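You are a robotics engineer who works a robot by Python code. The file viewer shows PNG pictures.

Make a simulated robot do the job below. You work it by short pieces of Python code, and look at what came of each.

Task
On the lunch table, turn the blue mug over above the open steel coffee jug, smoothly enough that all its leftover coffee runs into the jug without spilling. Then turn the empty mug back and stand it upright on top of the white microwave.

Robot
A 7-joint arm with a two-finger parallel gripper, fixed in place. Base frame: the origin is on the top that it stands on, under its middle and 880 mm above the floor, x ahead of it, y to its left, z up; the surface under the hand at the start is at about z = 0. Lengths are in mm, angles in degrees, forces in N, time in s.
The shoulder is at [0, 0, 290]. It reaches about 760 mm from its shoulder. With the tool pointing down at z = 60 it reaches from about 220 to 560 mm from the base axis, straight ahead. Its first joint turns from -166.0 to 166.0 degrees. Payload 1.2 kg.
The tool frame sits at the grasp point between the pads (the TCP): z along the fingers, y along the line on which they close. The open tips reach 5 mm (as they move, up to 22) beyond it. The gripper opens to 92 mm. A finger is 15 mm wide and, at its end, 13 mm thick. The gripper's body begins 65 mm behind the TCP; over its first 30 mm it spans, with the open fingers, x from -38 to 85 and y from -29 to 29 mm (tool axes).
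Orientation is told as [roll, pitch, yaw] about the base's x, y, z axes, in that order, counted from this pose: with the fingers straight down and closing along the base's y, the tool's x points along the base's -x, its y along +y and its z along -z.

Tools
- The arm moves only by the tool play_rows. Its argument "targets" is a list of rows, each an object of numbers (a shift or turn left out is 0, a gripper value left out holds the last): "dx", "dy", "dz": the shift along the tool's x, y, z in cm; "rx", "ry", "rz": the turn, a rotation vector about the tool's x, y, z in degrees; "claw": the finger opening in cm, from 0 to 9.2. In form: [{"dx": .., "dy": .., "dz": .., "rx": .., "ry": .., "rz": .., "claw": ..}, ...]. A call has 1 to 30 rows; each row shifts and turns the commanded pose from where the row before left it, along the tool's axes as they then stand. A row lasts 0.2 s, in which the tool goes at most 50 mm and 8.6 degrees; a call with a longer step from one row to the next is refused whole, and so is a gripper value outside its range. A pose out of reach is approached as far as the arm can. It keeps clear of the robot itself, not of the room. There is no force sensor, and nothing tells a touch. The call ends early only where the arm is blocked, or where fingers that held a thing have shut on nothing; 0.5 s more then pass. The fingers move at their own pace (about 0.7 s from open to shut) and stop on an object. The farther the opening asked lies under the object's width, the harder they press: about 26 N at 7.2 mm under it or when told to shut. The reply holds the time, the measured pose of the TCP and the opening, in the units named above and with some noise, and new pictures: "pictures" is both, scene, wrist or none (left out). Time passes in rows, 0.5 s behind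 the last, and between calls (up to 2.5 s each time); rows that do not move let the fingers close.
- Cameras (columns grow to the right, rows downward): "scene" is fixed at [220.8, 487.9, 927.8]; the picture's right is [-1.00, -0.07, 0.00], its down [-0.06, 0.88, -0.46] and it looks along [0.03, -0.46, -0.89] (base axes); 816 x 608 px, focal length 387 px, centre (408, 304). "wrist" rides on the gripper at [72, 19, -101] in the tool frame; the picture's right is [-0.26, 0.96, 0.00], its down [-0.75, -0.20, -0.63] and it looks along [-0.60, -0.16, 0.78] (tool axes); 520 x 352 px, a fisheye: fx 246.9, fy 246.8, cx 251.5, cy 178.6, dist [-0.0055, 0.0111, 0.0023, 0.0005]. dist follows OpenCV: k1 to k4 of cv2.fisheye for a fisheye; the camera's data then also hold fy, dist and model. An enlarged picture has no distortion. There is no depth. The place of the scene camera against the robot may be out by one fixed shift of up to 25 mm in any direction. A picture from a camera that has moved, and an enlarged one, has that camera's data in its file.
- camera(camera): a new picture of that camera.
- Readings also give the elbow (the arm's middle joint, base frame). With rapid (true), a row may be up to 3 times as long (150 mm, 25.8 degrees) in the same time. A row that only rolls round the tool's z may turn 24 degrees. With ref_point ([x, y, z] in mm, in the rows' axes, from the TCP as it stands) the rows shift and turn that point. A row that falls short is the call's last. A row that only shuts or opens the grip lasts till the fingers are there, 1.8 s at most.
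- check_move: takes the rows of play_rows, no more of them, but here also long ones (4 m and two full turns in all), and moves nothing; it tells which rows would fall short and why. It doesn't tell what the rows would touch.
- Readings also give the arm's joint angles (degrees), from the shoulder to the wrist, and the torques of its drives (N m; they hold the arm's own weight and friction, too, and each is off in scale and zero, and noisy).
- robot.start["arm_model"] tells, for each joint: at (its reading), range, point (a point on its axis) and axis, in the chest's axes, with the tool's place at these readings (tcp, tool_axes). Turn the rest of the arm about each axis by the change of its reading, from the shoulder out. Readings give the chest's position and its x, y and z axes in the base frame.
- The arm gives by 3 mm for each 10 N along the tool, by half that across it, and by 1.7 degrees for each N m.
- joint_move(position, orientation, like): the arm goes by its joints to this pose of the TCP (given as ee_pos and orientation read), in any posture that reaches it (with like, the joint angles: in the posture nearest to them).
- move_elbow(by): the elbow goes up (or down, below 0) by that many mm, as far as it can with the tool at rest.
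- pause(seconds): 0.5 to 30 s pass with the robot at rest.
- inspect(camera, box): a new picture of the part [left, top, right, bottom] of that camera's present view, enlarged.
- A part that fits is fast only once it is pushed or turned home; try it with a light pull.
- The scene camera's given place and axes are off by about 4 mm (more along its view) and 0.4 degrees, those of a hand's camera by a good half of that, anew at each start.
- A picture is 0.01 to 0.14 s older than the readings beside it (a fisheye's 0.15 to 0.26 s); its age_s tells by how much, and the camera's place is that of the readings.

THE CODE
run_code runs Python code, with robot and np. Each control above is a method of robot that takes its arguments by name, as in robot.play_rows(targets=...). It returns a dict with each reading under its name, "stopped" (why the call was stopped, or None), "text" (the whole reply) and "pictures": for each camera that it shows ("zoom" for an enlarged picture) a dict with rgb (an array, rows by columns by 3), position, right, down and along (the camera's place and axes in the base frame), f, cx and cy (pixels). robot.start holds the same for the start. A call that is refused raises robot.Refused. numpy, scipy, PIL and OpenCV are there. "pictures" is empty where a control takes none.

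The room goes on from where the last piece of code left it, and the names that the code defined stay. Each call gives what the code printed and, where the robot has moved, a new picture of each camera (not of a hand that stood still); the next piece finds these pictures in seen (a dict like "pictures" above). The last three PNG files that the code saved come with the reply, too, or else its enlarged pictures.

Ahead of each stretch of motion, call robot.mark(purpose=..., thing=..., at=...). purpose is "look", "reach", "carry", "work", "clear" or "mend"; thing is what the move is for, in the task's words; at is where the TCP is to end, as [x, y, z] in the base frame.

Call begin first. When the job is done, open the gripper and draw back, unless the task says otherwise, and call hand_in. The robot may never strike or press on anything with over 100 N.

Request:
begin()

```text
The code runs in /workdir/runs/start0.
time: 0.0
ee_pos: [136.4, 235.0, 490.4]
orientation: [0.0, 0.0, 0.0]
grip_width: 91.8
joint angles: [-50.9, -1.6, 8.8, 75.0, 0.7, 106.6, 59.1]
joint torques: [0.45, -4.24, -0.07, -3.19, 0.04, 0.0, 0.02]
elbow: [11.3, 18.6, 583.3]
chest position: [0.4, -0.0, 289.3]
chest axes: [[1.0, -0.0002, 0.0], [0.0002, 1.0, 0.0], [0.0, 0.0, 1.0]]
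at 0 s; pictures: scene, wrist
```

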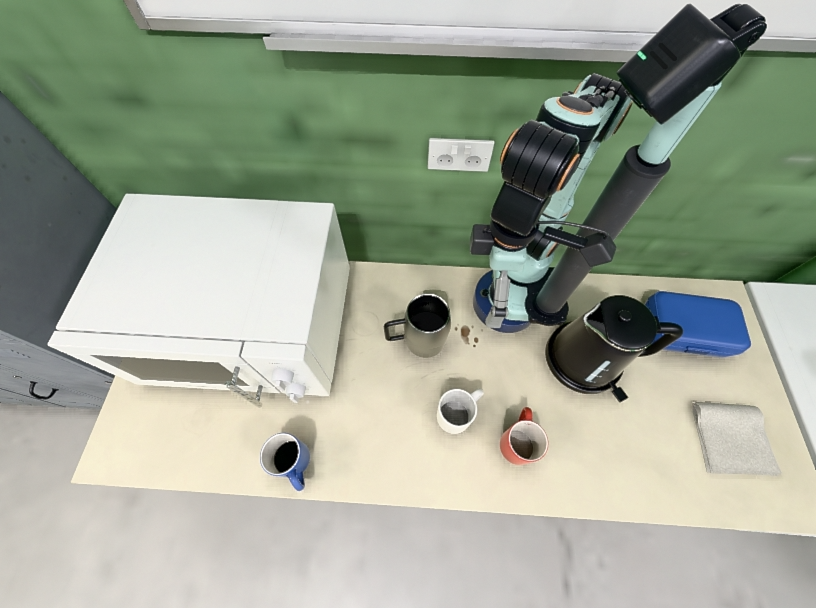

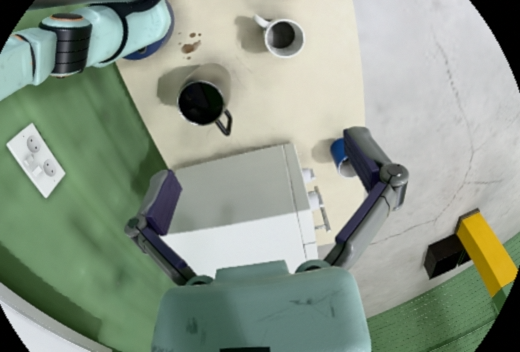

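```python
import json
s=robot.start
for k,v in s.items():
    if k!='pictures': print(k, v)
for c,p in s['pictures'].items():
    print(c,{k:v for k,v in p.items() if k!='rgb'})
z1=robot.inspect(camera='scene',box=[240,410,340,510])
z2=robot.inspect(camera='scene',box=[370,275,470,375])
z3=robot.inspect(camera='wrist',box=[160,60,260,160])
for z in (z1,z2,z3):
    print({k:v for k,v in z['pictures']['zoom'].items() if k!='rgb'}, z['pictures']['zoom']['rgb'].shape)
```

```text
stopped None
text time: 0.0
ee_pos: [136.4, 235.0, 490.4]
orientation: [0.0, 0.0, 0.0]
grip_width: 91.8
joint angles: [-50.9, -1.6, 8.8, 75.0, 0.7, 106.6, 59.1]
joint torques: [0.45, -4.24, -0.07, -3.19, 0.04, 0.0, 0.02]
elbow: [11.3, 18.6, 583.3]
chest position: [0.4, -0.0, 289.3]
chest axes: [[1.0, -0.0002, 0.0], [0.0002, 1.0, 0.0], [0.0, 0.0, 1.0]]
time 0.0
ee_pos [136.4, 235.0, 490.4]
orientation [0.0, 0.0, 0.0]
grip_width 91.8
joint angles [-50.9, -1.6, 8.8, 75.0, 0.7, 106.6, 59.1]
joint torques [0.45, -4.24, -0.07, -3.19, 0.04, 0.0, 0.02]
elbow [11.3, 18.6, 583.3]
chest position [0.4, -0.0, 289.3]
chest axes [[1.0, -0.0002, 0.0], [0.0002, 1.0, 0.0], [0.0, 0.0, 1.0]]
arm_model {'at': [-50.95, -1.57, 8.78, 74.98, 0.72, 106.56, 59.05], 'range': [[-164.0, 164.0], [-84.0, 118.0], [-147.0, 147.0], [2.0, 147.0], [-84.0, 84.0], [-115.0, 115.0], [-172.0, 172.0]], 'point': [[0.0, 0.0, -100.0], [0.0, 0.0, 0.0], [-1.5, -1.9, 87.0], [10.1, 19.7, 290.7], [109.8, 191.3, 381.1], [136.5, 235.7, 396.5], [136.5, 235.7, 326.5]], 'axis': [[0.0, 0.0, -1.0], [-0.7766, 0.63, 0.0], [-0.0173, -0.0213, 0.9996], [-0.8636, 0.5042, -0.0042], [0.1473, 0.2444, -0.9584], [-0.8575, 0.5145, -0.0006], [0.0007, 0.0, -1.0]], 'slides': [False, False, False, False, False, False, False], 'tcp': [136.6, 235.7, 200.5], 'tool_axes': [[-1.0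, 0.0003, -0.0007], [0.0003, 1.0, 0.0], [0.0007, 0.0, -1.0]]}
scene {'position': array([220.8, 487.9, 927.8]), 'right': array([-0.9978, -0.0657,  0.    ]), 'down': array([-0.0582,  0.8835, -0.4648]), 'along': array([ 0.0305, -0.4638, -0.8854]), 'f': 386.6, 'cx': 408.0, 'cy': 304.0, 'age_s': 0.05}
wrist {'position': array([ 66.8, 255.1, 590.6]), 'right': array([2.636e-01, 9.646e-01, 2.000e-04]), 'down': array([ 0.7524, -0.2057,  0.6258]), 'along': array([ 0.6037, -0.1649, -0.78  ]), 'f': 246.9, 'cx': 251.5, 'cy': 178.6, 'fy': 246.8, 'dist': array([-0.0055,  0.0111,  0.0023,  0.0005]), 'model': 'fisheye', 'age_s': 0.193}
{'position': array([220.8, 487.9, 927.8]), 'right': array([-0.9978, -0.0657,  0.    ]), 'down': array([-0.0582,  0.8835, -0.4648]), 'along': array([ 0.0305, -0.4638, -0.8854]), 'f': 2350.7, 'cx': 1125.4, 'cy': -644.5, 'age_s': 0.05} (608, 816, 3)
{'position': array([220.8, 487.9, 927.8]), 'right': array([-0.9978, -0.0657,  0.    ]), 'down': array([-0.0582,  0.8835, -0.4648]), 'along': array([ 0.0305, -0.4638, -0.8854]), 'f': 2350.7, 'cx': 335.0, 'cy': 176.3, 'age_s': 0.05} (608, 816, 3)
{'position': array([ 66.8, 255.1, 590.6]), 'right': array([2.636e-01, 9.646e-01, 2.000e-04]), 'down': array([ 0.7524, -0.2057,  0.6258]), 'along': array([ 0.6037, -0.1649, -0.78  ]), 'f': 1095.4, 'cx': 471.7, 'cy': 602.5, 'age_s': 0.193} (520, 520, 3)
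at 0 s; pictures: 002_zoom.png, 003_zoom.png, 004_zoom.png
```

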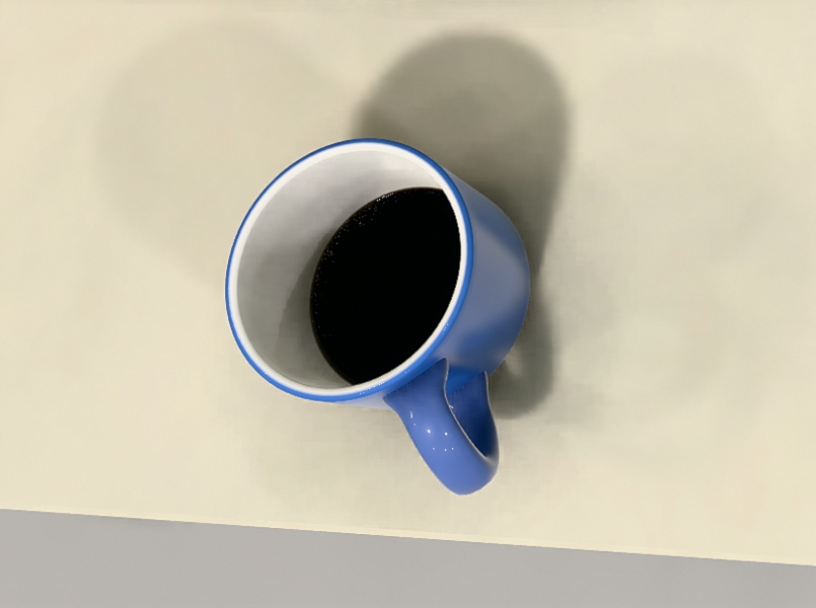

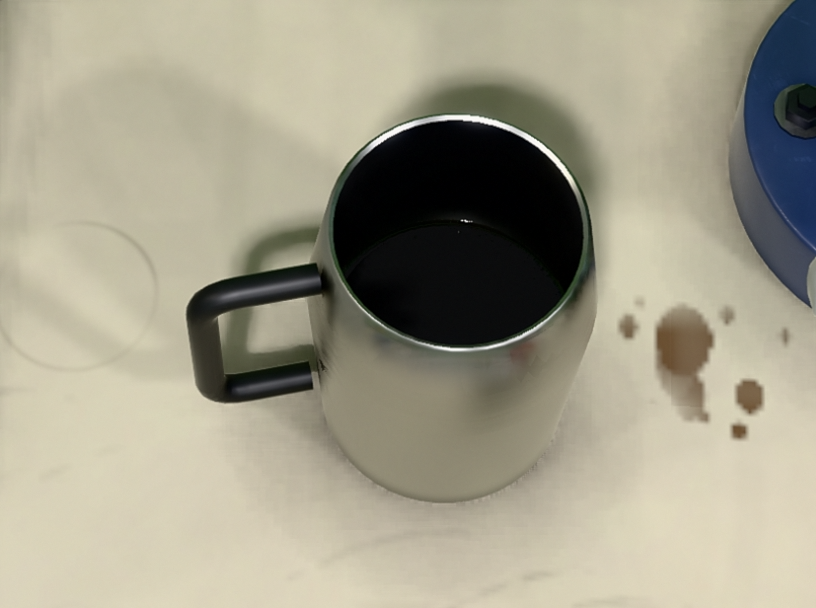

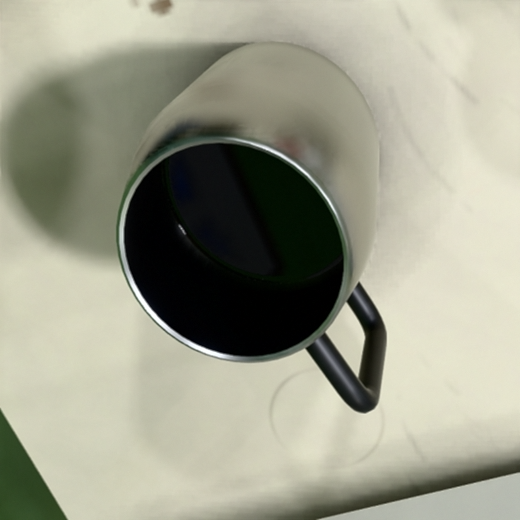

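```python
Z={}
Z['s_mug']=z1['pictures']['zoom'];Z['s_jug']=z2['pictures']['zoom'];Z['w_jug']=z3['pictures']['zoom']
Z['w_mug']=robot.inspect(camera='wrist',box=[300,115,390,205])['pictures']['zoom']
Z['w_white']=robot.inspect(camera='wrist',box=[170,0,320,110])['pictures']['zoom']
Z['s_white']=robot.inspect(camera='scene',box=[400,310,540,450])['pictures']['zoom']
```

```text
at 0 s; pictures: 005_zoom.png, 006_zoom.png, 007_zoom.png
```

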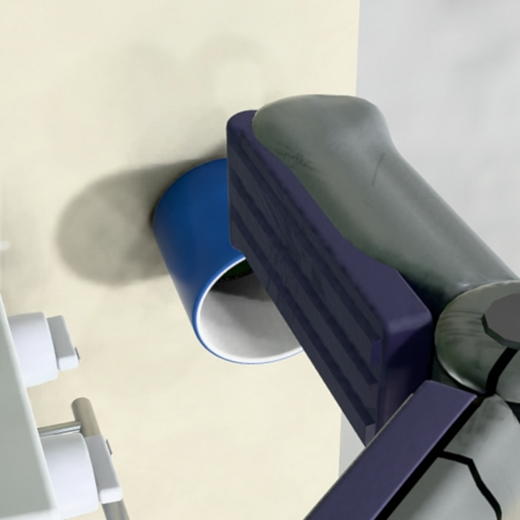

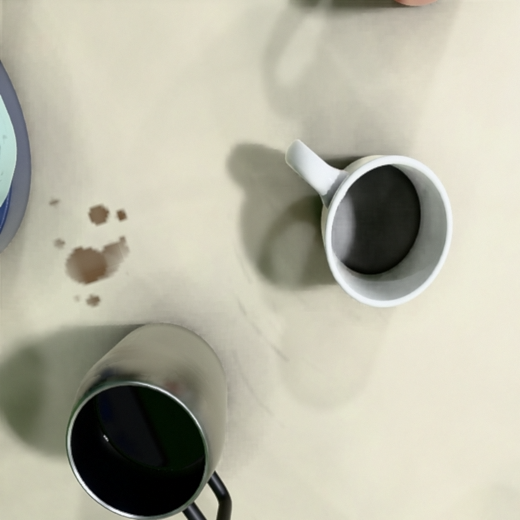

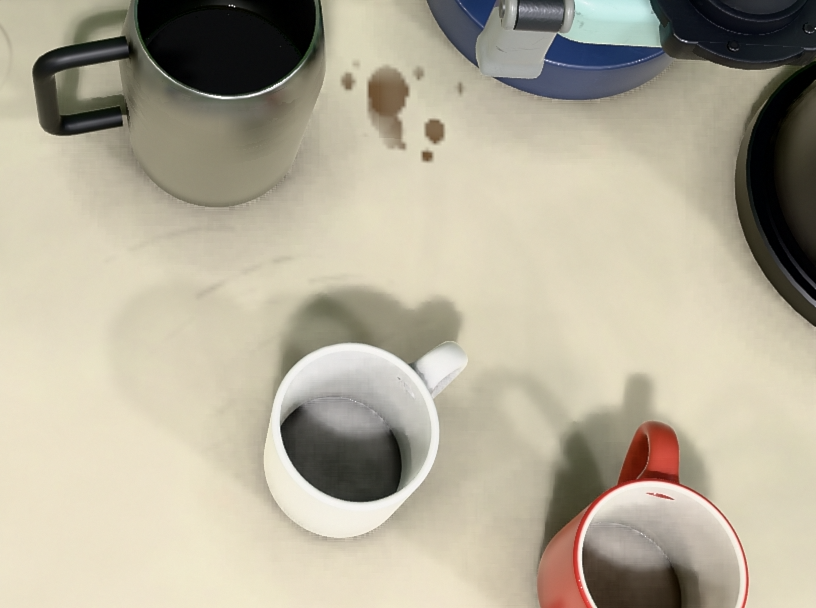

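```python
Z['s_mw']=robot.inspect(camera='scene',box=[30,170,370,430])['pictures']['zoom']
Z['w_mw']=robot.inspect(camera='wrist',box=[140,110,360,290])['pictures']['zoom']
Z['s_rob']=robot.inspect(camera='scene',box=[440,180,640,350])['pictures']['zoom']
```

```text
at 0 s; pictures: 008_zoom.png, 009_zoom.png, 010_zoom.png
```

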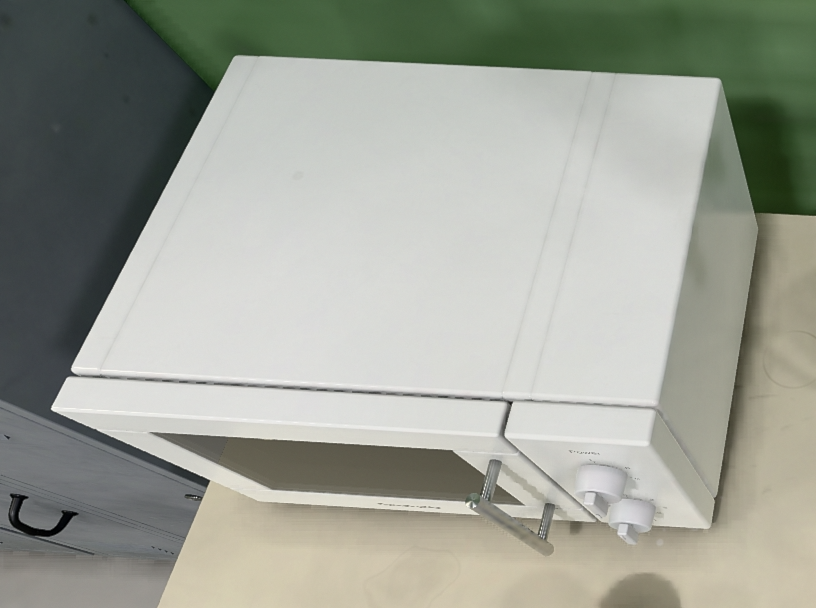

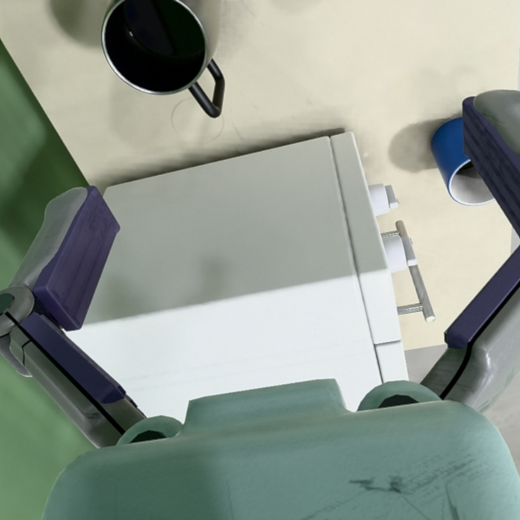

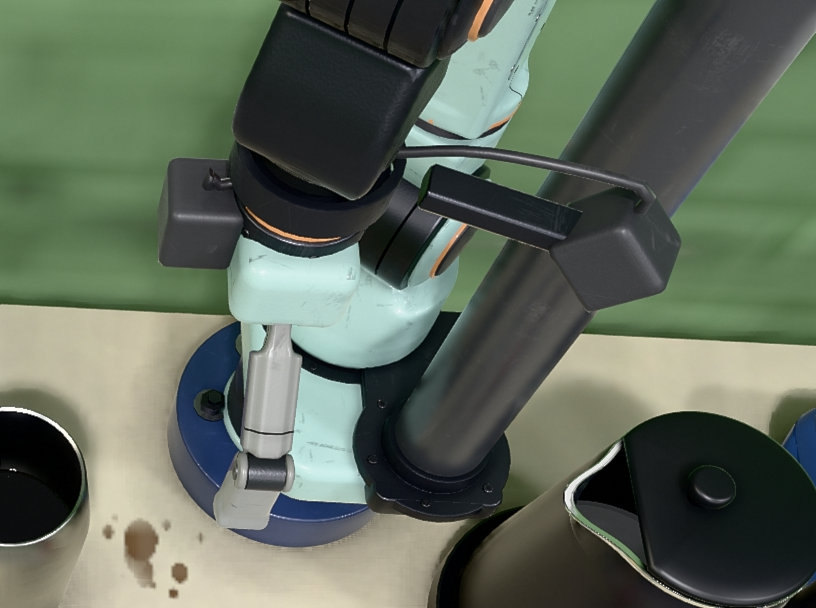

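```python
import cv2
from scipy.optimize import least_squares
from scipy.spatial.transform import Rotation as Rot
from PIL import Image, ImageDraw
np.set_printoptions(precision=1,suppress=True,linewidth=160)
def ray(c,u,v):
    if c.get('model')=='fisheye':
        K=np.array([[c['f'],0,c['cx']],[0,c['fy'],c['cy']],[0,0,1.]])
        x,y=cv2.fisheye.undistortPoints(np.array([[[u,v]]],float),K,np.array(c['dist'],float))[0,0]
    else:
        x=(u-c['cx'])/c['f'];y=(v-c['cy'])/c['f']
    d=x*np.array(c['right'])+y*np.array(c['down'])+np.array(c['along'])
    return d/np.linalg.norm(d)
def onz(c,u,v,z,sh=np.zeros(3)):
    d=ray(c,u,v);p=np.array(c['position'])+sh
    return p+d*(z-p[2])/d[2]
def proj(c,P,sh=np.zeros(3)):
    P=np.atleast_2d(P)-np.array(c['position'])-sh
    X=np.stack([P@c['right'],P@c['down'],P@c['along']],1)
    if c.get('model')=='fisheye':
        r=np.hypot(X[:,0],X[:,1]);th=np.arctan2(r,X[:,2]);k=c['dist']
        td=th*(1+k[0]*th**2+k[1]*th**4+k[2]*th**6+k[3]*th**8)
        return np.stack([c['cx']+c['f']*td*X[:,0]/r,c['cy']+c['fy']*td*X[:,1]/r],1)
    return np.stack([c['cx']+c['f']*X[:,0]/X[:,2],c['cy']+c['f']*X[:,1]/X[:,2]],1)
def tri(c1,uv1,c2,uv2,sh1=np.zeros(3)):
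    d1=ray(c1,*uv1);d2=ray(c2,*uv2);p1=c1['position']+sh1;p2=c2['position']
    t=np.linalg.lstsq(np.stack([d1,-d2],1),p2-p1,rcond=None)[0]
    a=p1+t[0]*d1;b=p2+t[1]*d2
    return (a+b)/2,np.linalg.norm(a-b)
pairs=[((434.5,131),(99,214.5)),((427.5,156),(121.5,215)),((348,80),(93.5,300.5)),((419,73),(59.5,243)),((460.5,88.5),(54.5,202.5))]
for a,b in pairs:
    print(onz(Z['s_white'],*a,0),onz(Z['w_white'],*b,0),tri(Z['s_white'],a,Z['w_white'],b))
print('mw')
for a,b in [((651,444),(389,269)),((710,528),(352,132)),((757,229),(106,187)),((503,437),(401,341)),((471,503),(431,318))]:
    print(tri(Z['s_mw'],a,Z['w_mw'],b))
```

```text
[70.3 95.6  0. ] [ 79.1 111.7   0. ] (array([ 79.5, 126.1,  67.3]), np.float64(5.157645079684499))
[ 74.6 111.9   0. ] [ 83.7 127.4   0. ] (array([ 83.4, 139.9,  65. ]), np.float64(4.380122200951917))
[121.9  65.8   0. ] [129.4  83.5   0. ] (array([125.8,  97.2,  60.3]), np.float64(8.98430979446105))
[79.  58.3  0. ] [87.6 75.6  0. ] (array([87.5, 93.8, 69.8]), np.float64(7.423757466482405))
[54.2 67.  -0. ] [64.  83.8  0. ] (array([ 66.1, 103.8,  76.3]), np.float64(5.4588955489014825))
mw
(array([418.2, 273.4, 272.5]), np.float64(9.719227943316577))
(array([417. , 274.1,  30.3]), np.float64(7.2616025327690155))
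(array([420.8, -80.5,  21. ]), np.float64(15.575048979823842))
(array([533.9, 273.8, 268.8]), np.float64(8.949824197054001))
(array([566.4, 314.4, 222.4]), np.float64(9.478002483065533))
at 0 s; pictures: none, as the robot has not moved
```

```python
from scipy.ndimage import map_coordinates, gaussian_filter
def refine(c,ell,mode,w=8,n=90,amask=None,ch=None):
    # ell: list of rough points -> ellipse ; search along normals
    e=cv2.fitEllipse(np.array(ell,np.float32))
    (cx,cy),(a,b),an=e;an=np.radians(an)
    img=c['rgb'].astype(float)
    g=gaussian_filter(img.mean(2) if ch is None else ch(img),0.8)
    out=[]
    for t in np.linspace(0,2*np.pi,n,endpoint=False):
        p=np.array([a/2*np.cos(t),b/2*np.sin(t)]);nn=np.array([b*np.cos(t),a*np.sin(t)]);nn/=np.linalg.norm(nn)
        Rm=np.array([[np.cos(an),-np.sin(an)],[np.sin(an),np.cos(an)]])
        p=Rm@p+[cx,cy];nn=Rm@nn
        if amask is not None and not amask(p): continue
        s=np.arange(-w,w+.01,.25);q=p+s[:,None]*nn
        v=map_coordinates(g,[q[:,1],q[:,0]],order=1,mode='nearest')
        if mode=='peak': i=v.argmax()
        elif mode=='up': i=np.gradient(v).argmax()
        elif mode=='down': i=np.gradient(v).argmin()
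        out.append(q[i])
    return np.array(out)
E={}
E['s_jug']=refine(Z['s_jug'],[(333,230),(460,120),(587,235),(465,346),(370,150),(555,160),(550,312),(372,312)],'up',6)
E['w_jug']=refine(Z['w_jug'],[(123,240),(220,142),(345,260),(245,356),(150,172),(305,178),(320,325),(160,322)],'up',6)
blue=lambda im: im[...,2]-im[...,0]
E['s_mug']=refine(Z['s_mug'],[(226,295),(365,139),(473,245),(335,402),(270,185),(440,168),(262,375),(440,345)],'down',6,ch=blue,amask=lambda p: not(p[0]>445 or (p[0]>335 and p[1]>250)))
E['s_mug_in']=refine(Z['s_mug'],[(230,295),(365,143),(468,245),(335,396),(273,188),(437,171),(265,371),(434,340)],'up',5,ch=blue)
E['w_mug_in']=refine(Z['w_mug'],[(195,322),(203,343),(222,357),(250,362),(280,358),(300,350),(200,298),(215,277),(243,259),(330,300),(300,250)],'up',5,ch=blue,amask=lambda p: p[1]>245+(p[0]-231)*1.5+8)
E['s_white']=refine(Z['s_white'],[(273,420),(350,343),(439,430),(358,510),(295,365),(415,372),(298,483),(415,487)],'down',5,ch=blue,amask=lambda p: p[1]<440 and not(p[0]>400 and p[1]<400))
E['w_white']=refine(Z['w_white'],[(326,232),(388,155),(453,230),(386,307),(345,175),(435,178),(433,285),(342,283)],'down',4,ch=blue,amask=lambda p: p[0]>385 or p[1]>245)
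def show(keys,name):
    ims=[]
    for k,ck in keys:
        im=Image.fromarray(Z[ck]['rgb'].copy());d=ImageDraw.Draw(im)
        for p in E[k]: d.ellipse([p[0]-1,p[1]-1,p[0]+1,p[1]+1],fill=(255,0,0))
        ims.append(im)
    W=Image.new('RGB',(sum(i.width for i in ims),608));x=0
    for i in ims: W.paste(i,(x,0));x+=i.width
    W.save(name)
show([('s_jug','s_jug'),('w_jug','w_jug')],'a.png');show([('s_mug_in','s_mug'),('w_mug_in','w_mug')],'b.png');show([('s_white','s_white'),('w_white','w_white')],'c.png')
def cres(c,pts,C,sh=np.zeros(3)):
    P=np.array([onz(c,u,v,C[2],sh) for u,v in pts])
    return np.hypot(P[:,0]-C[0],P[:,1]-C[1])-C[3]
mwp=[((651,444),(389,269)),((710,528),(352,132)),((503,437),(401,341)),((471,503),(431,318))]
def res(x,zt=0):
    sh=x[:3];r=[]
    for a,b in pairs: r+=list((onz(Z['s_white'],*a,zt,sh)-onz(Z['w_white'],*b,zt))[:2])
    r+=list(.3*cres(Z['s_jug'],E['s_jug'],x[3:7],sh))+list(.3*cres(Z['w_jug'],E['w_jug'],x[3:7]))
    r+=list(.3*cres(Z['s_mug'],E['s_mug_in'],x[7:11],sh))+list(.3*cres(Z['w_mug'],E['w_mug_in'],x[7:11]))
    r+=list(.3*cres(Z['s_white'],E['s_white'],x[11:15],sh))+list(.3*cres(Z['w_white'],E['w_white'],x[11:15]))
    for a,b in mwp: r.append(.5*tri(Z['s_mw'],a,Z['w_mw'],b,sh)[1])
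    return np.array(r)
x0=[9,16,0,200,80,150,45,480,410,90,40,130,290,90,40]
for zt in (0,-3,3):
    o=least_squares(res,x0,loss='soft_l1',args=(zt,));print(zt,o.x[:3],o.x[3:7],o.x[7:11],o.x[11:15],np.sqrt((o.fun**2).mean()),o.fun[:10],o.fun[-4:])
```

```text
0 [  6.5   8.  -18.3] [207.5 114.6 144.6  45.8] [488.2 418.5  87.7  38.8] [135.2 304.2  88.1  40.3] 0.22460484131456712 [ 0.6 -0.4  0.3 -0.2  0.9 -1.4  0.7 -0.9 -0.  -0.5] [0.7 0.5 1.7 0.9]
-3 [  7.3   9.2 -16.7] [208.2 113.9 142.4  46.1] [490.4 419.3  85.1  39. ] [135.6 304.5  85.6  40.5] 0.22575383754161465 [ 0.6 -0.4  0.3 -0.2  0.9 -1.4  0.7 -0.9 -0.  -0.5] [0.7 0.5 1.7 0.9]
3 [  5.7   6.7 -19.9] [206.8 115.3 146.9  45.6] [486.1 417.7  90.2  38.6] [134.9 304.   90.7  40.1] 0.22345597151478513 [ 0.6 -0.4  0.3 -0.2  0.9 -1.4  0.7 -0.9 -0.  -0.5] [0.7 0.5 1.7 0.9]
at 0 s; pictures: a.png, b.png, c.png
```

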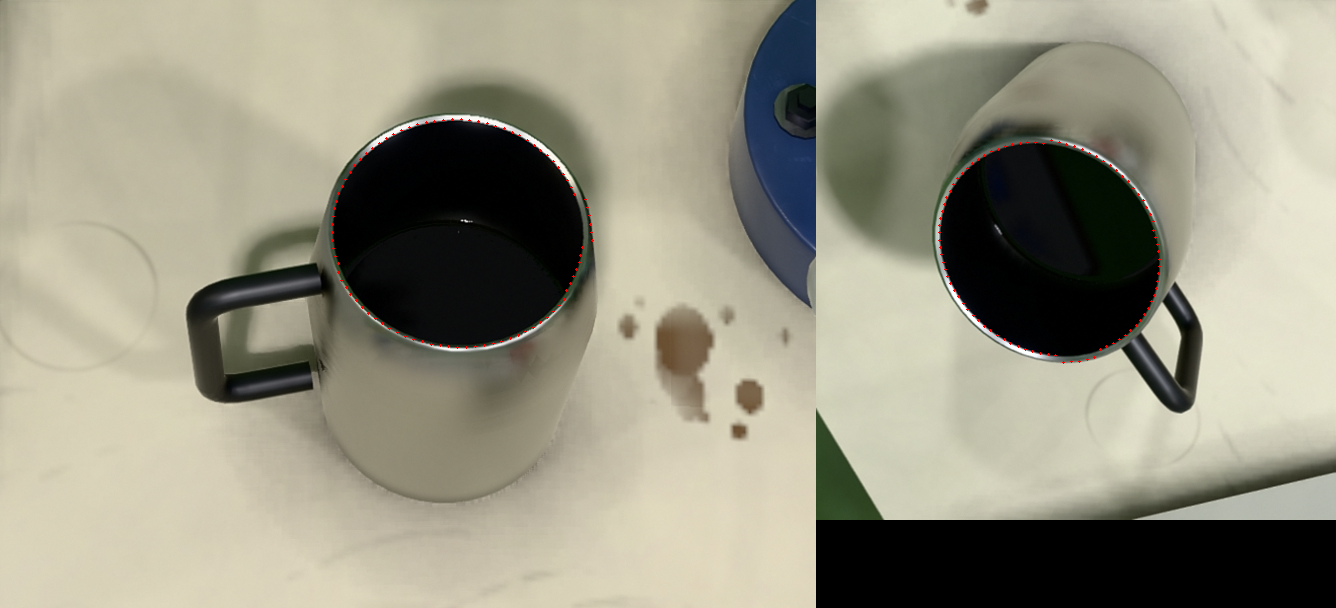

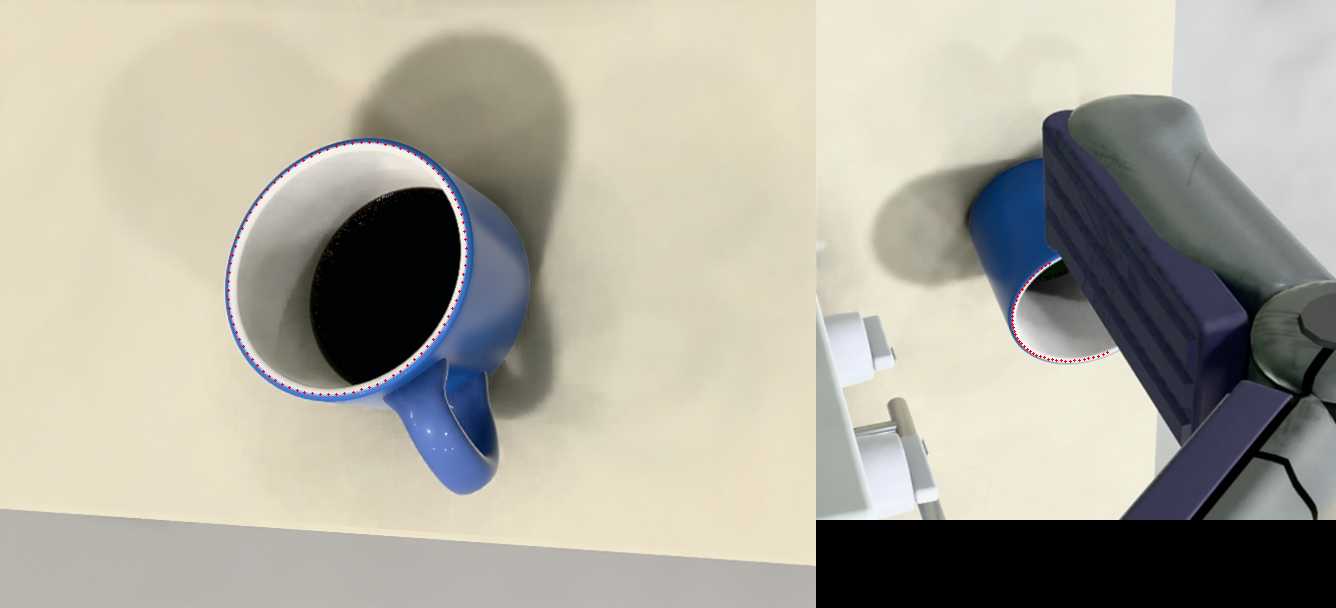

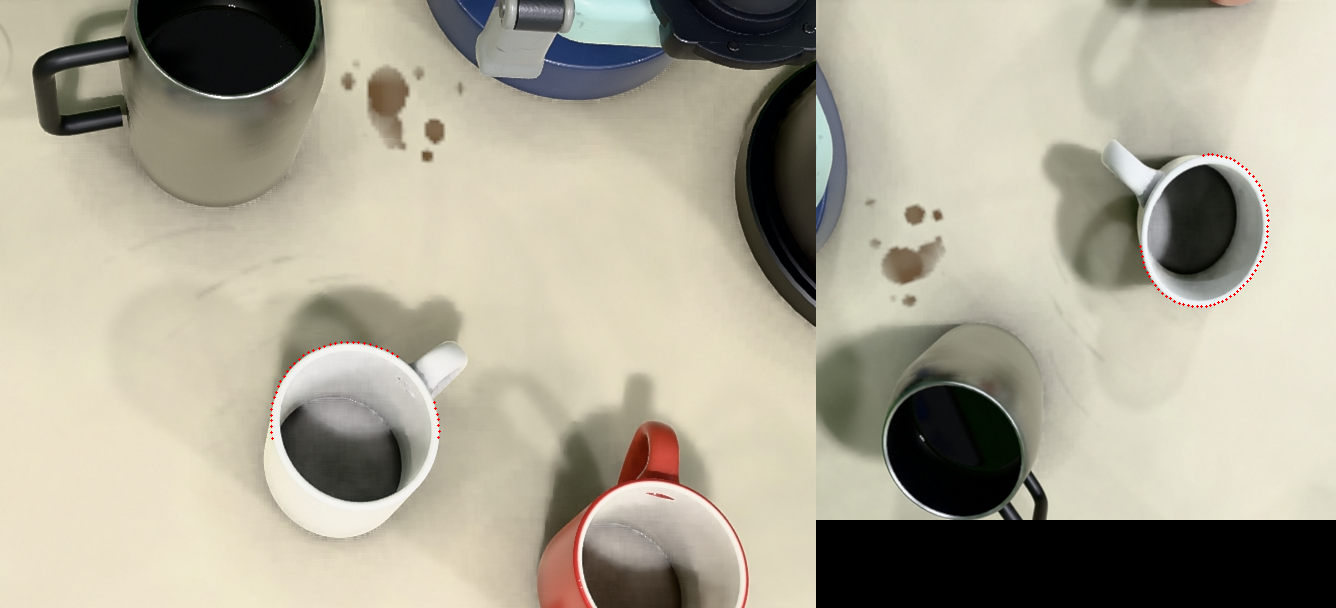

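```python
o=least_squares(res,x0,loss='soft_l1',args=(0,));SH=o.x[:3].copy();JUG=o.x[3:7].copy();MUG=o.x[7:11].copy();WH=o.x[11:15].copy()
print('outer r',np.median(cres(Z['s_mug'],E['s_mug'],MUG,SH))+MUG[3])
for a,b in [((651,444),(389,269)),((710,528),(352,132)),((757,229),(106,187)),((503,437),(401,341)),((471,503),(431,318)),((549,553),(399,222)),((590,512),(417,260)),((629,543),(398,203))]:
    print(tri(Z['s_mw'],a,Z['w_mw'],b,SH))
for z in (235,240,245):
    print(z,[onz(Z['s_mw'],*p,z,SH) for p in [(651,444),(720,79),(235,56),(52,409)]])
print('table', [onz(s['pictures']['scene'],*p,0,SH) for p in [(72,483),(815,536),(350,262),(743,281)]])
print('handle',[onz(Z['s_mug'],*p,z,SH) for p,z in [((462,494),60),((462,494),50),((387,399),75),((445,360),75),((490,455),60),((443,483),60)]])
print('jug handle',tri(Z['s_jug'],(200,305),Z['w_jug'],(365,400),SH),tri(Z['s_jug'],(215,390),Z['w_jug'],(376,327),SH))
# coffee surface
cp=[(311,300),(320,258),(345,220),(380,196),(415,187),(440,189),(313,335),(330,365),(352,384)]
for r in (34,35,36,37):
    oo=least_squares(lambda x:cres(Z['s_mug'],cp,[MUG[0],MUG[1],x[0],r],SH),[40]);print(r,oo.x,oo.fun)
def circ(C,z,r): 
    t=np.linspace(0,2*np.pi,120);return np.stack([C[0]+r*np.cos(t),C[1]+r*np.sin(t),np.full_like(t,z)],1)
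def over(c,curves,name,sh=np.zeros(3),scale=1):
    im=Image.fromarray(c['rgb'].copy());im=im.resize((im.width*scale,im.height*scale),Image.BICUBIC);d=ImageDraw.Draw(im)
    for P in curves:
        for p in (proj(c,P,sh)+.5)*scale-.5: d.ellipse([p[0]-.7,p[1]-.7,p[0]+.7,p[1]+.7],fill=(255,0,0))
    im.save(name)
cv=[circ(MUG,87,40.5),circ(MUG,0,40.5)]
over(Z['s_mug'],cv,'a.png',SH);over(Z['w_mug'],cv,'b.png')
over(Z['s_rob'],[circ([0,0],0,88),circ([0,0],30,88),np.array([[136.4,235+46,490.4],[136.4,235+46,485.4],[136.4,235+59,485.4],[66.8,255.1,590.6]])],'c.png',SH)
```

```text
outer r 39.98166587691969
(array([425.4, 278.5, 261.5]), np.float64(1.370543960006705))
(array([426.5, 278. ,  10.2]), np.float64(1.0372883956642935))
(array([429.9, -83.5,   0.2]), np.float64(0.21715941715575846))
(array([538.7, 279.3, 261.2]), np.float64(3.447224823282924))
(array([571. , 319.9, 215. ]), np.float64(1.8349883301638332))
(array([567.9, 319. ,  45.3]), np.float64(3.545752073747532))
(array([482.6, 315.5, 201.6]), np.float64(6.343035801753546))
(array([476.5, 316. , 108.2]), np.float64(9.323486466570577))
235 [array([433.1, 270.3, 235. ]), array([ 437.2, -104. ,  235. ]), array([ 921.3, -102. ,  235. ]), array([915.9, 272.7, 235. ])]
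240 [array([431.6, 272. , 240. ]), array([435.7, -99.5, 240. ]), array([916.1, -97.5, 240. ]), array([910.8, 274.4, 240. ])]
245 [array([430.1, 273.7, 245. ]), array([434.1, -95.1, 245. ]), array([911. , -93.1, 245. ]), array([905.7, 276. , 245. ])]
table [array([946.9, 497.8,   0. ]), array([-596.8,  493.7,    0. ]), array([ 430.5, -103.2,    0. ]), array([-653.5, -112. ,    0. ])]
handle [array([444.5, 482.6,  60. ]), array([447. , 482.4,  50. ]), array([470.4, 456.9,  75. ]), array([453.9, 444.1,  75. ]), array([437.6, 470.6,  60. ]), array([451.3, 479.8,  60. ])]
jug handle (array([300.9, 136.9, 113.8]), np.float64(1.382770990317568)) (array([298.9, 137.9,  35.2]), np.float64(0.5849882910980457))
34 [16.9] [-0.7 -0.2  0.3  0.4  0.6  0.7  0.  -0.2  0.1]
35 [13.] [-0.5  0.1  0.5  0.3  0.2  0.  -0.  -0.6 -0.7]
36 [9.2] [-0.3  0.4  0.8  0.3 -0.1 -0.6 -0.  -0.9 -1.4]
37 [5.3] [-0.1  0.7  1.   0.3 -0.4 -1.2 -0.  -1.3 -2. ]
at 0 s; pictures: a.png, b.png, c.png
```

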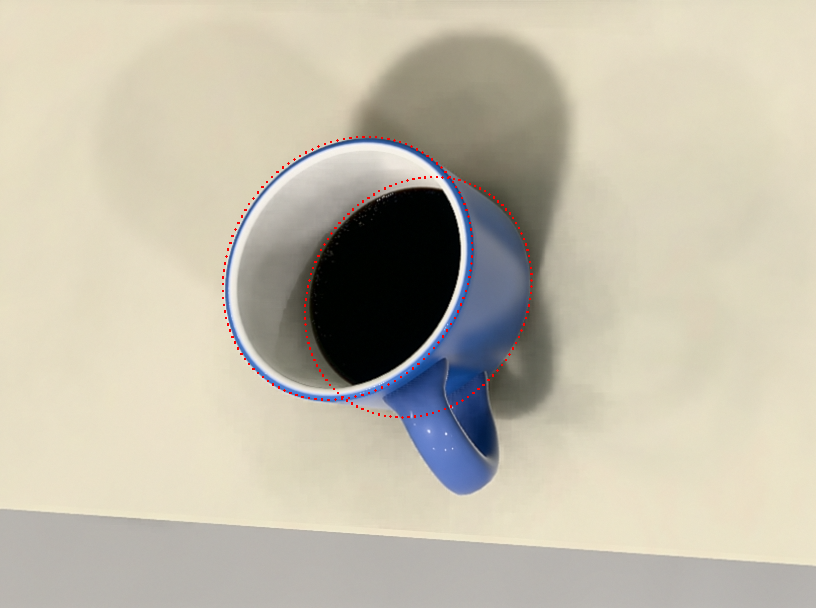

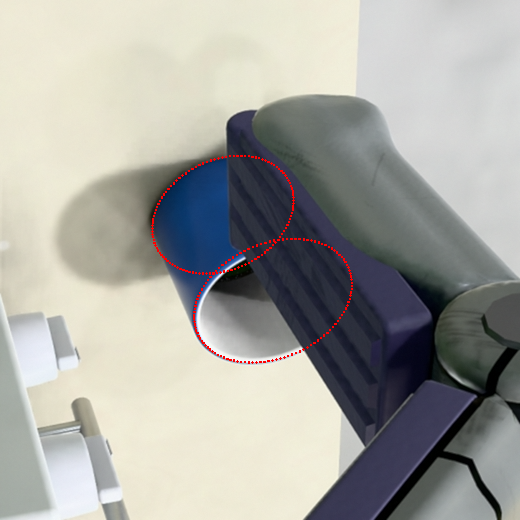

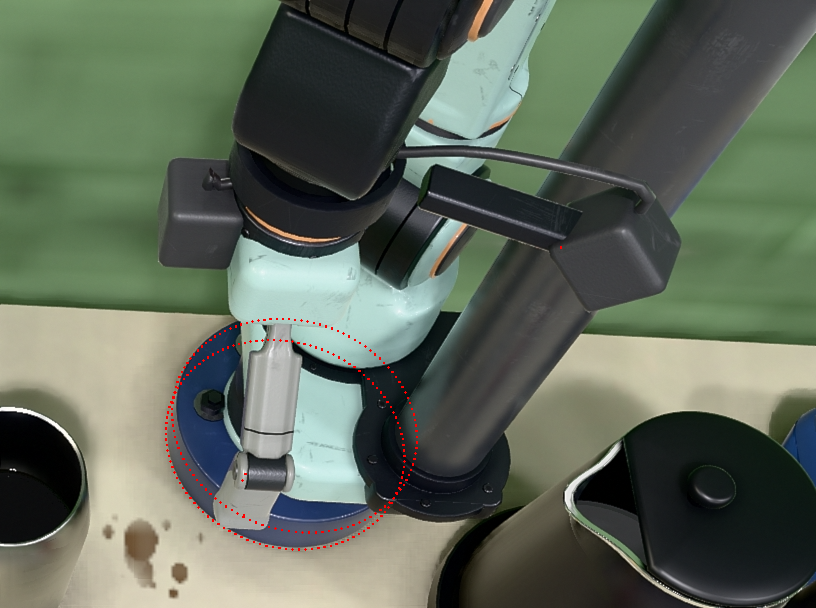

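```python
am=s['arm_model'];Q0=np.array(am['at']);PT=np.array(am['point']);AX=np.array(am['axis']);AX/=np.linalg.norm(AX,axis=1)[:,None]
RNG=np.array(am['range']);CH=np.array([0,0,290.]);T0=np.array(am['tcp']);RT0=np.array(am['tool_axes']).T
def rv(a,deg):
    a=np.asarray(a,float);a=a/np.linalg.norm(a);t=np.radians(deg);K=np.array([[0,-a[2],a[1]],[a[2],0,-a[0]],[-a[1],a[0],0]])
    return np.eye(3)+np.sin(t)*K+(1-np.cos(t))*K@K
def fk(q):
    R=np.eye(3);t=np.zeros(3);P=[];A=[]
    for i in range(7):
        P.append(R@PT[i]+t+CH);A.append(R@AX[i])
        Ri=rv(AX[i],q[i]-Q0[i]);t=t+R@(PT[i]-Ri@PT[i]);R=R@Ri
    return R@T0+t+CH,R@RT0,np.array(P),np.array(A)
print(fk(np.zeros(7)))
R00=np.diag([-1.,1,-1])
def Rof(o): return Rot.from_euler('xyz',o,degrees=True).as_matrix()@R00
p0=np.array(s['ee_pos']);R0=Rof(s['orientation'])
def onplane(c,u,v,p,n,sh=np.zeros(3)):
    d=ray(c,u,v);o=c['position']+sh;return o+d*((p-o)@n)/(d@n)
w=s['pictures']['wrist']
for nm,uv in [('knuckleR',(397,171)),('knuckleL',(131,227)),('tipR in',(346,130)),('tipR out',(366,128)),('knR out',(409,172)),('tipL in',(171,170)),('tipL out',(153,176))]:
    print(nm,R0.T@(onplane(w,*uv,p0+R0[:,0]*8,R0[:,0])-p0))
for nm,uv in [('pad tip',(255,112)),('tip',(300,96)),('tip out',(370,103)),('back',(395,150)),('back2',(500,275)),('pad end',(430,315))]:
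    print(nm,R0.T@(onplane(Z['w_mug'],*uv,p0+R0[:,0]*7.5,R0[:,0])-p0))
for nm,uv,y in [('box lo',(160,265),20),('box hi',(168,160),-20),('box hi2',(172,215),20),('body',(232,315),29),('body',(355,322),29),('cam',(592,310),35),('cam',(668,285),40),('cam',(680,235),20),('cam',(553,250),25),('cable',(650,190),25)]:
    print(nm,R0.T@(onplane(Z['s_rob'],*uv,p0+R0[:,1]*y,R0[:,1],SH)-p0))
print('pole',onz(Z['s_rob'],445,430,100,SH),onz(Z['s_rob'],445,430,150,SH),onz(Z['s_rob'],445,430,180,SH))
r=robot.check_move(targets=[{'dz':10,'rz':30}]);print(r)
Z['s_arm']=robot.inspect(camera='scene',box=[420,0,816,340])['pictures']['zoom']
Z['s_h']=robot.inspect(camera='scene',box=[270,455,320,500])['pictures']['zoom']
Z['w_f']=robot.inspect(camera='wrist',box=[290,110,440,280])['pictures']['zoom']
```

```text
(array([  -0.1,    0. , 1046. ]), array([[ 1., -0., -0.],
       [ 0.,  1.,  0.],
       [ 0., -0.,  1.]]), array([[  0. ,   0. , 190. ],
       [  0. ,   0. , 290. ],
       [ -0. ,  -0. , 377. ],
       [ 30. ,  -0. , 580. ],
       [ -0.1,   0. , 796. ],
       [ -0.1,  -0. , 850. ],
       [ -0. ,   0. , 920. ]]), array([[ 0.,  0., -1.],
       [-0.,  1.,  0.],
       [-0.,  0.,  1.],
       [ 0.,  1., -0.],
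       [ 1., -0.,  0.],
       [ 0.,  1., -0.],
       [-0.,  0.,  1.]]))
knuckleR [  8.   60.  -34.7]
knuckleL [  8.  -51.8 -36.6]
tipR in [ 8.  50.4  1.3]
tipR out [ 8.  60.4 -0.5]
knR out [  8.   64.3 -36.7]
tipL in [  8.  -41.1   1.3]
tipL out [  8.  -52.4  -0.1]
pad tip [ 7.5 51.9  2.7]
tip [ 7.5 56.4  3.6]
tip out [ 7.5 61.3 -0.5]
back [ 7.5 60.1 -8.9]
back2 [  7.5  59.9 -28.2]
pad end [  7.5  53.8 -31. ]
box lo [-40.2  20.  -81.3]
box hi [-37.3 -20.  -80.8]
box hi2 [ -40.4   20.  -105.5]
body [-17.3  29.  -70.4]
body [ 19.3  29.  -70.3]
cam [ 79.3  35.  -92. ]
cam [  89.9   40.  -112.8]
cam [  98.7   20.  -108.6]
cam [  64.6   25.  -105.4]
cable [  78.6   25.  -133. ]
pole [-81.8  39.5 100. ] [-62.7  67.6 150. ] [-51.2  84.6 180. ]
{'stopped': None, 'text': 'every row is in reach', 'every row is in reach': '', 'pictures': {}}
at 0 s; pictures: scene, wrist, 012_zoom.png, 013_zoom.png, 014_zoom.png
```

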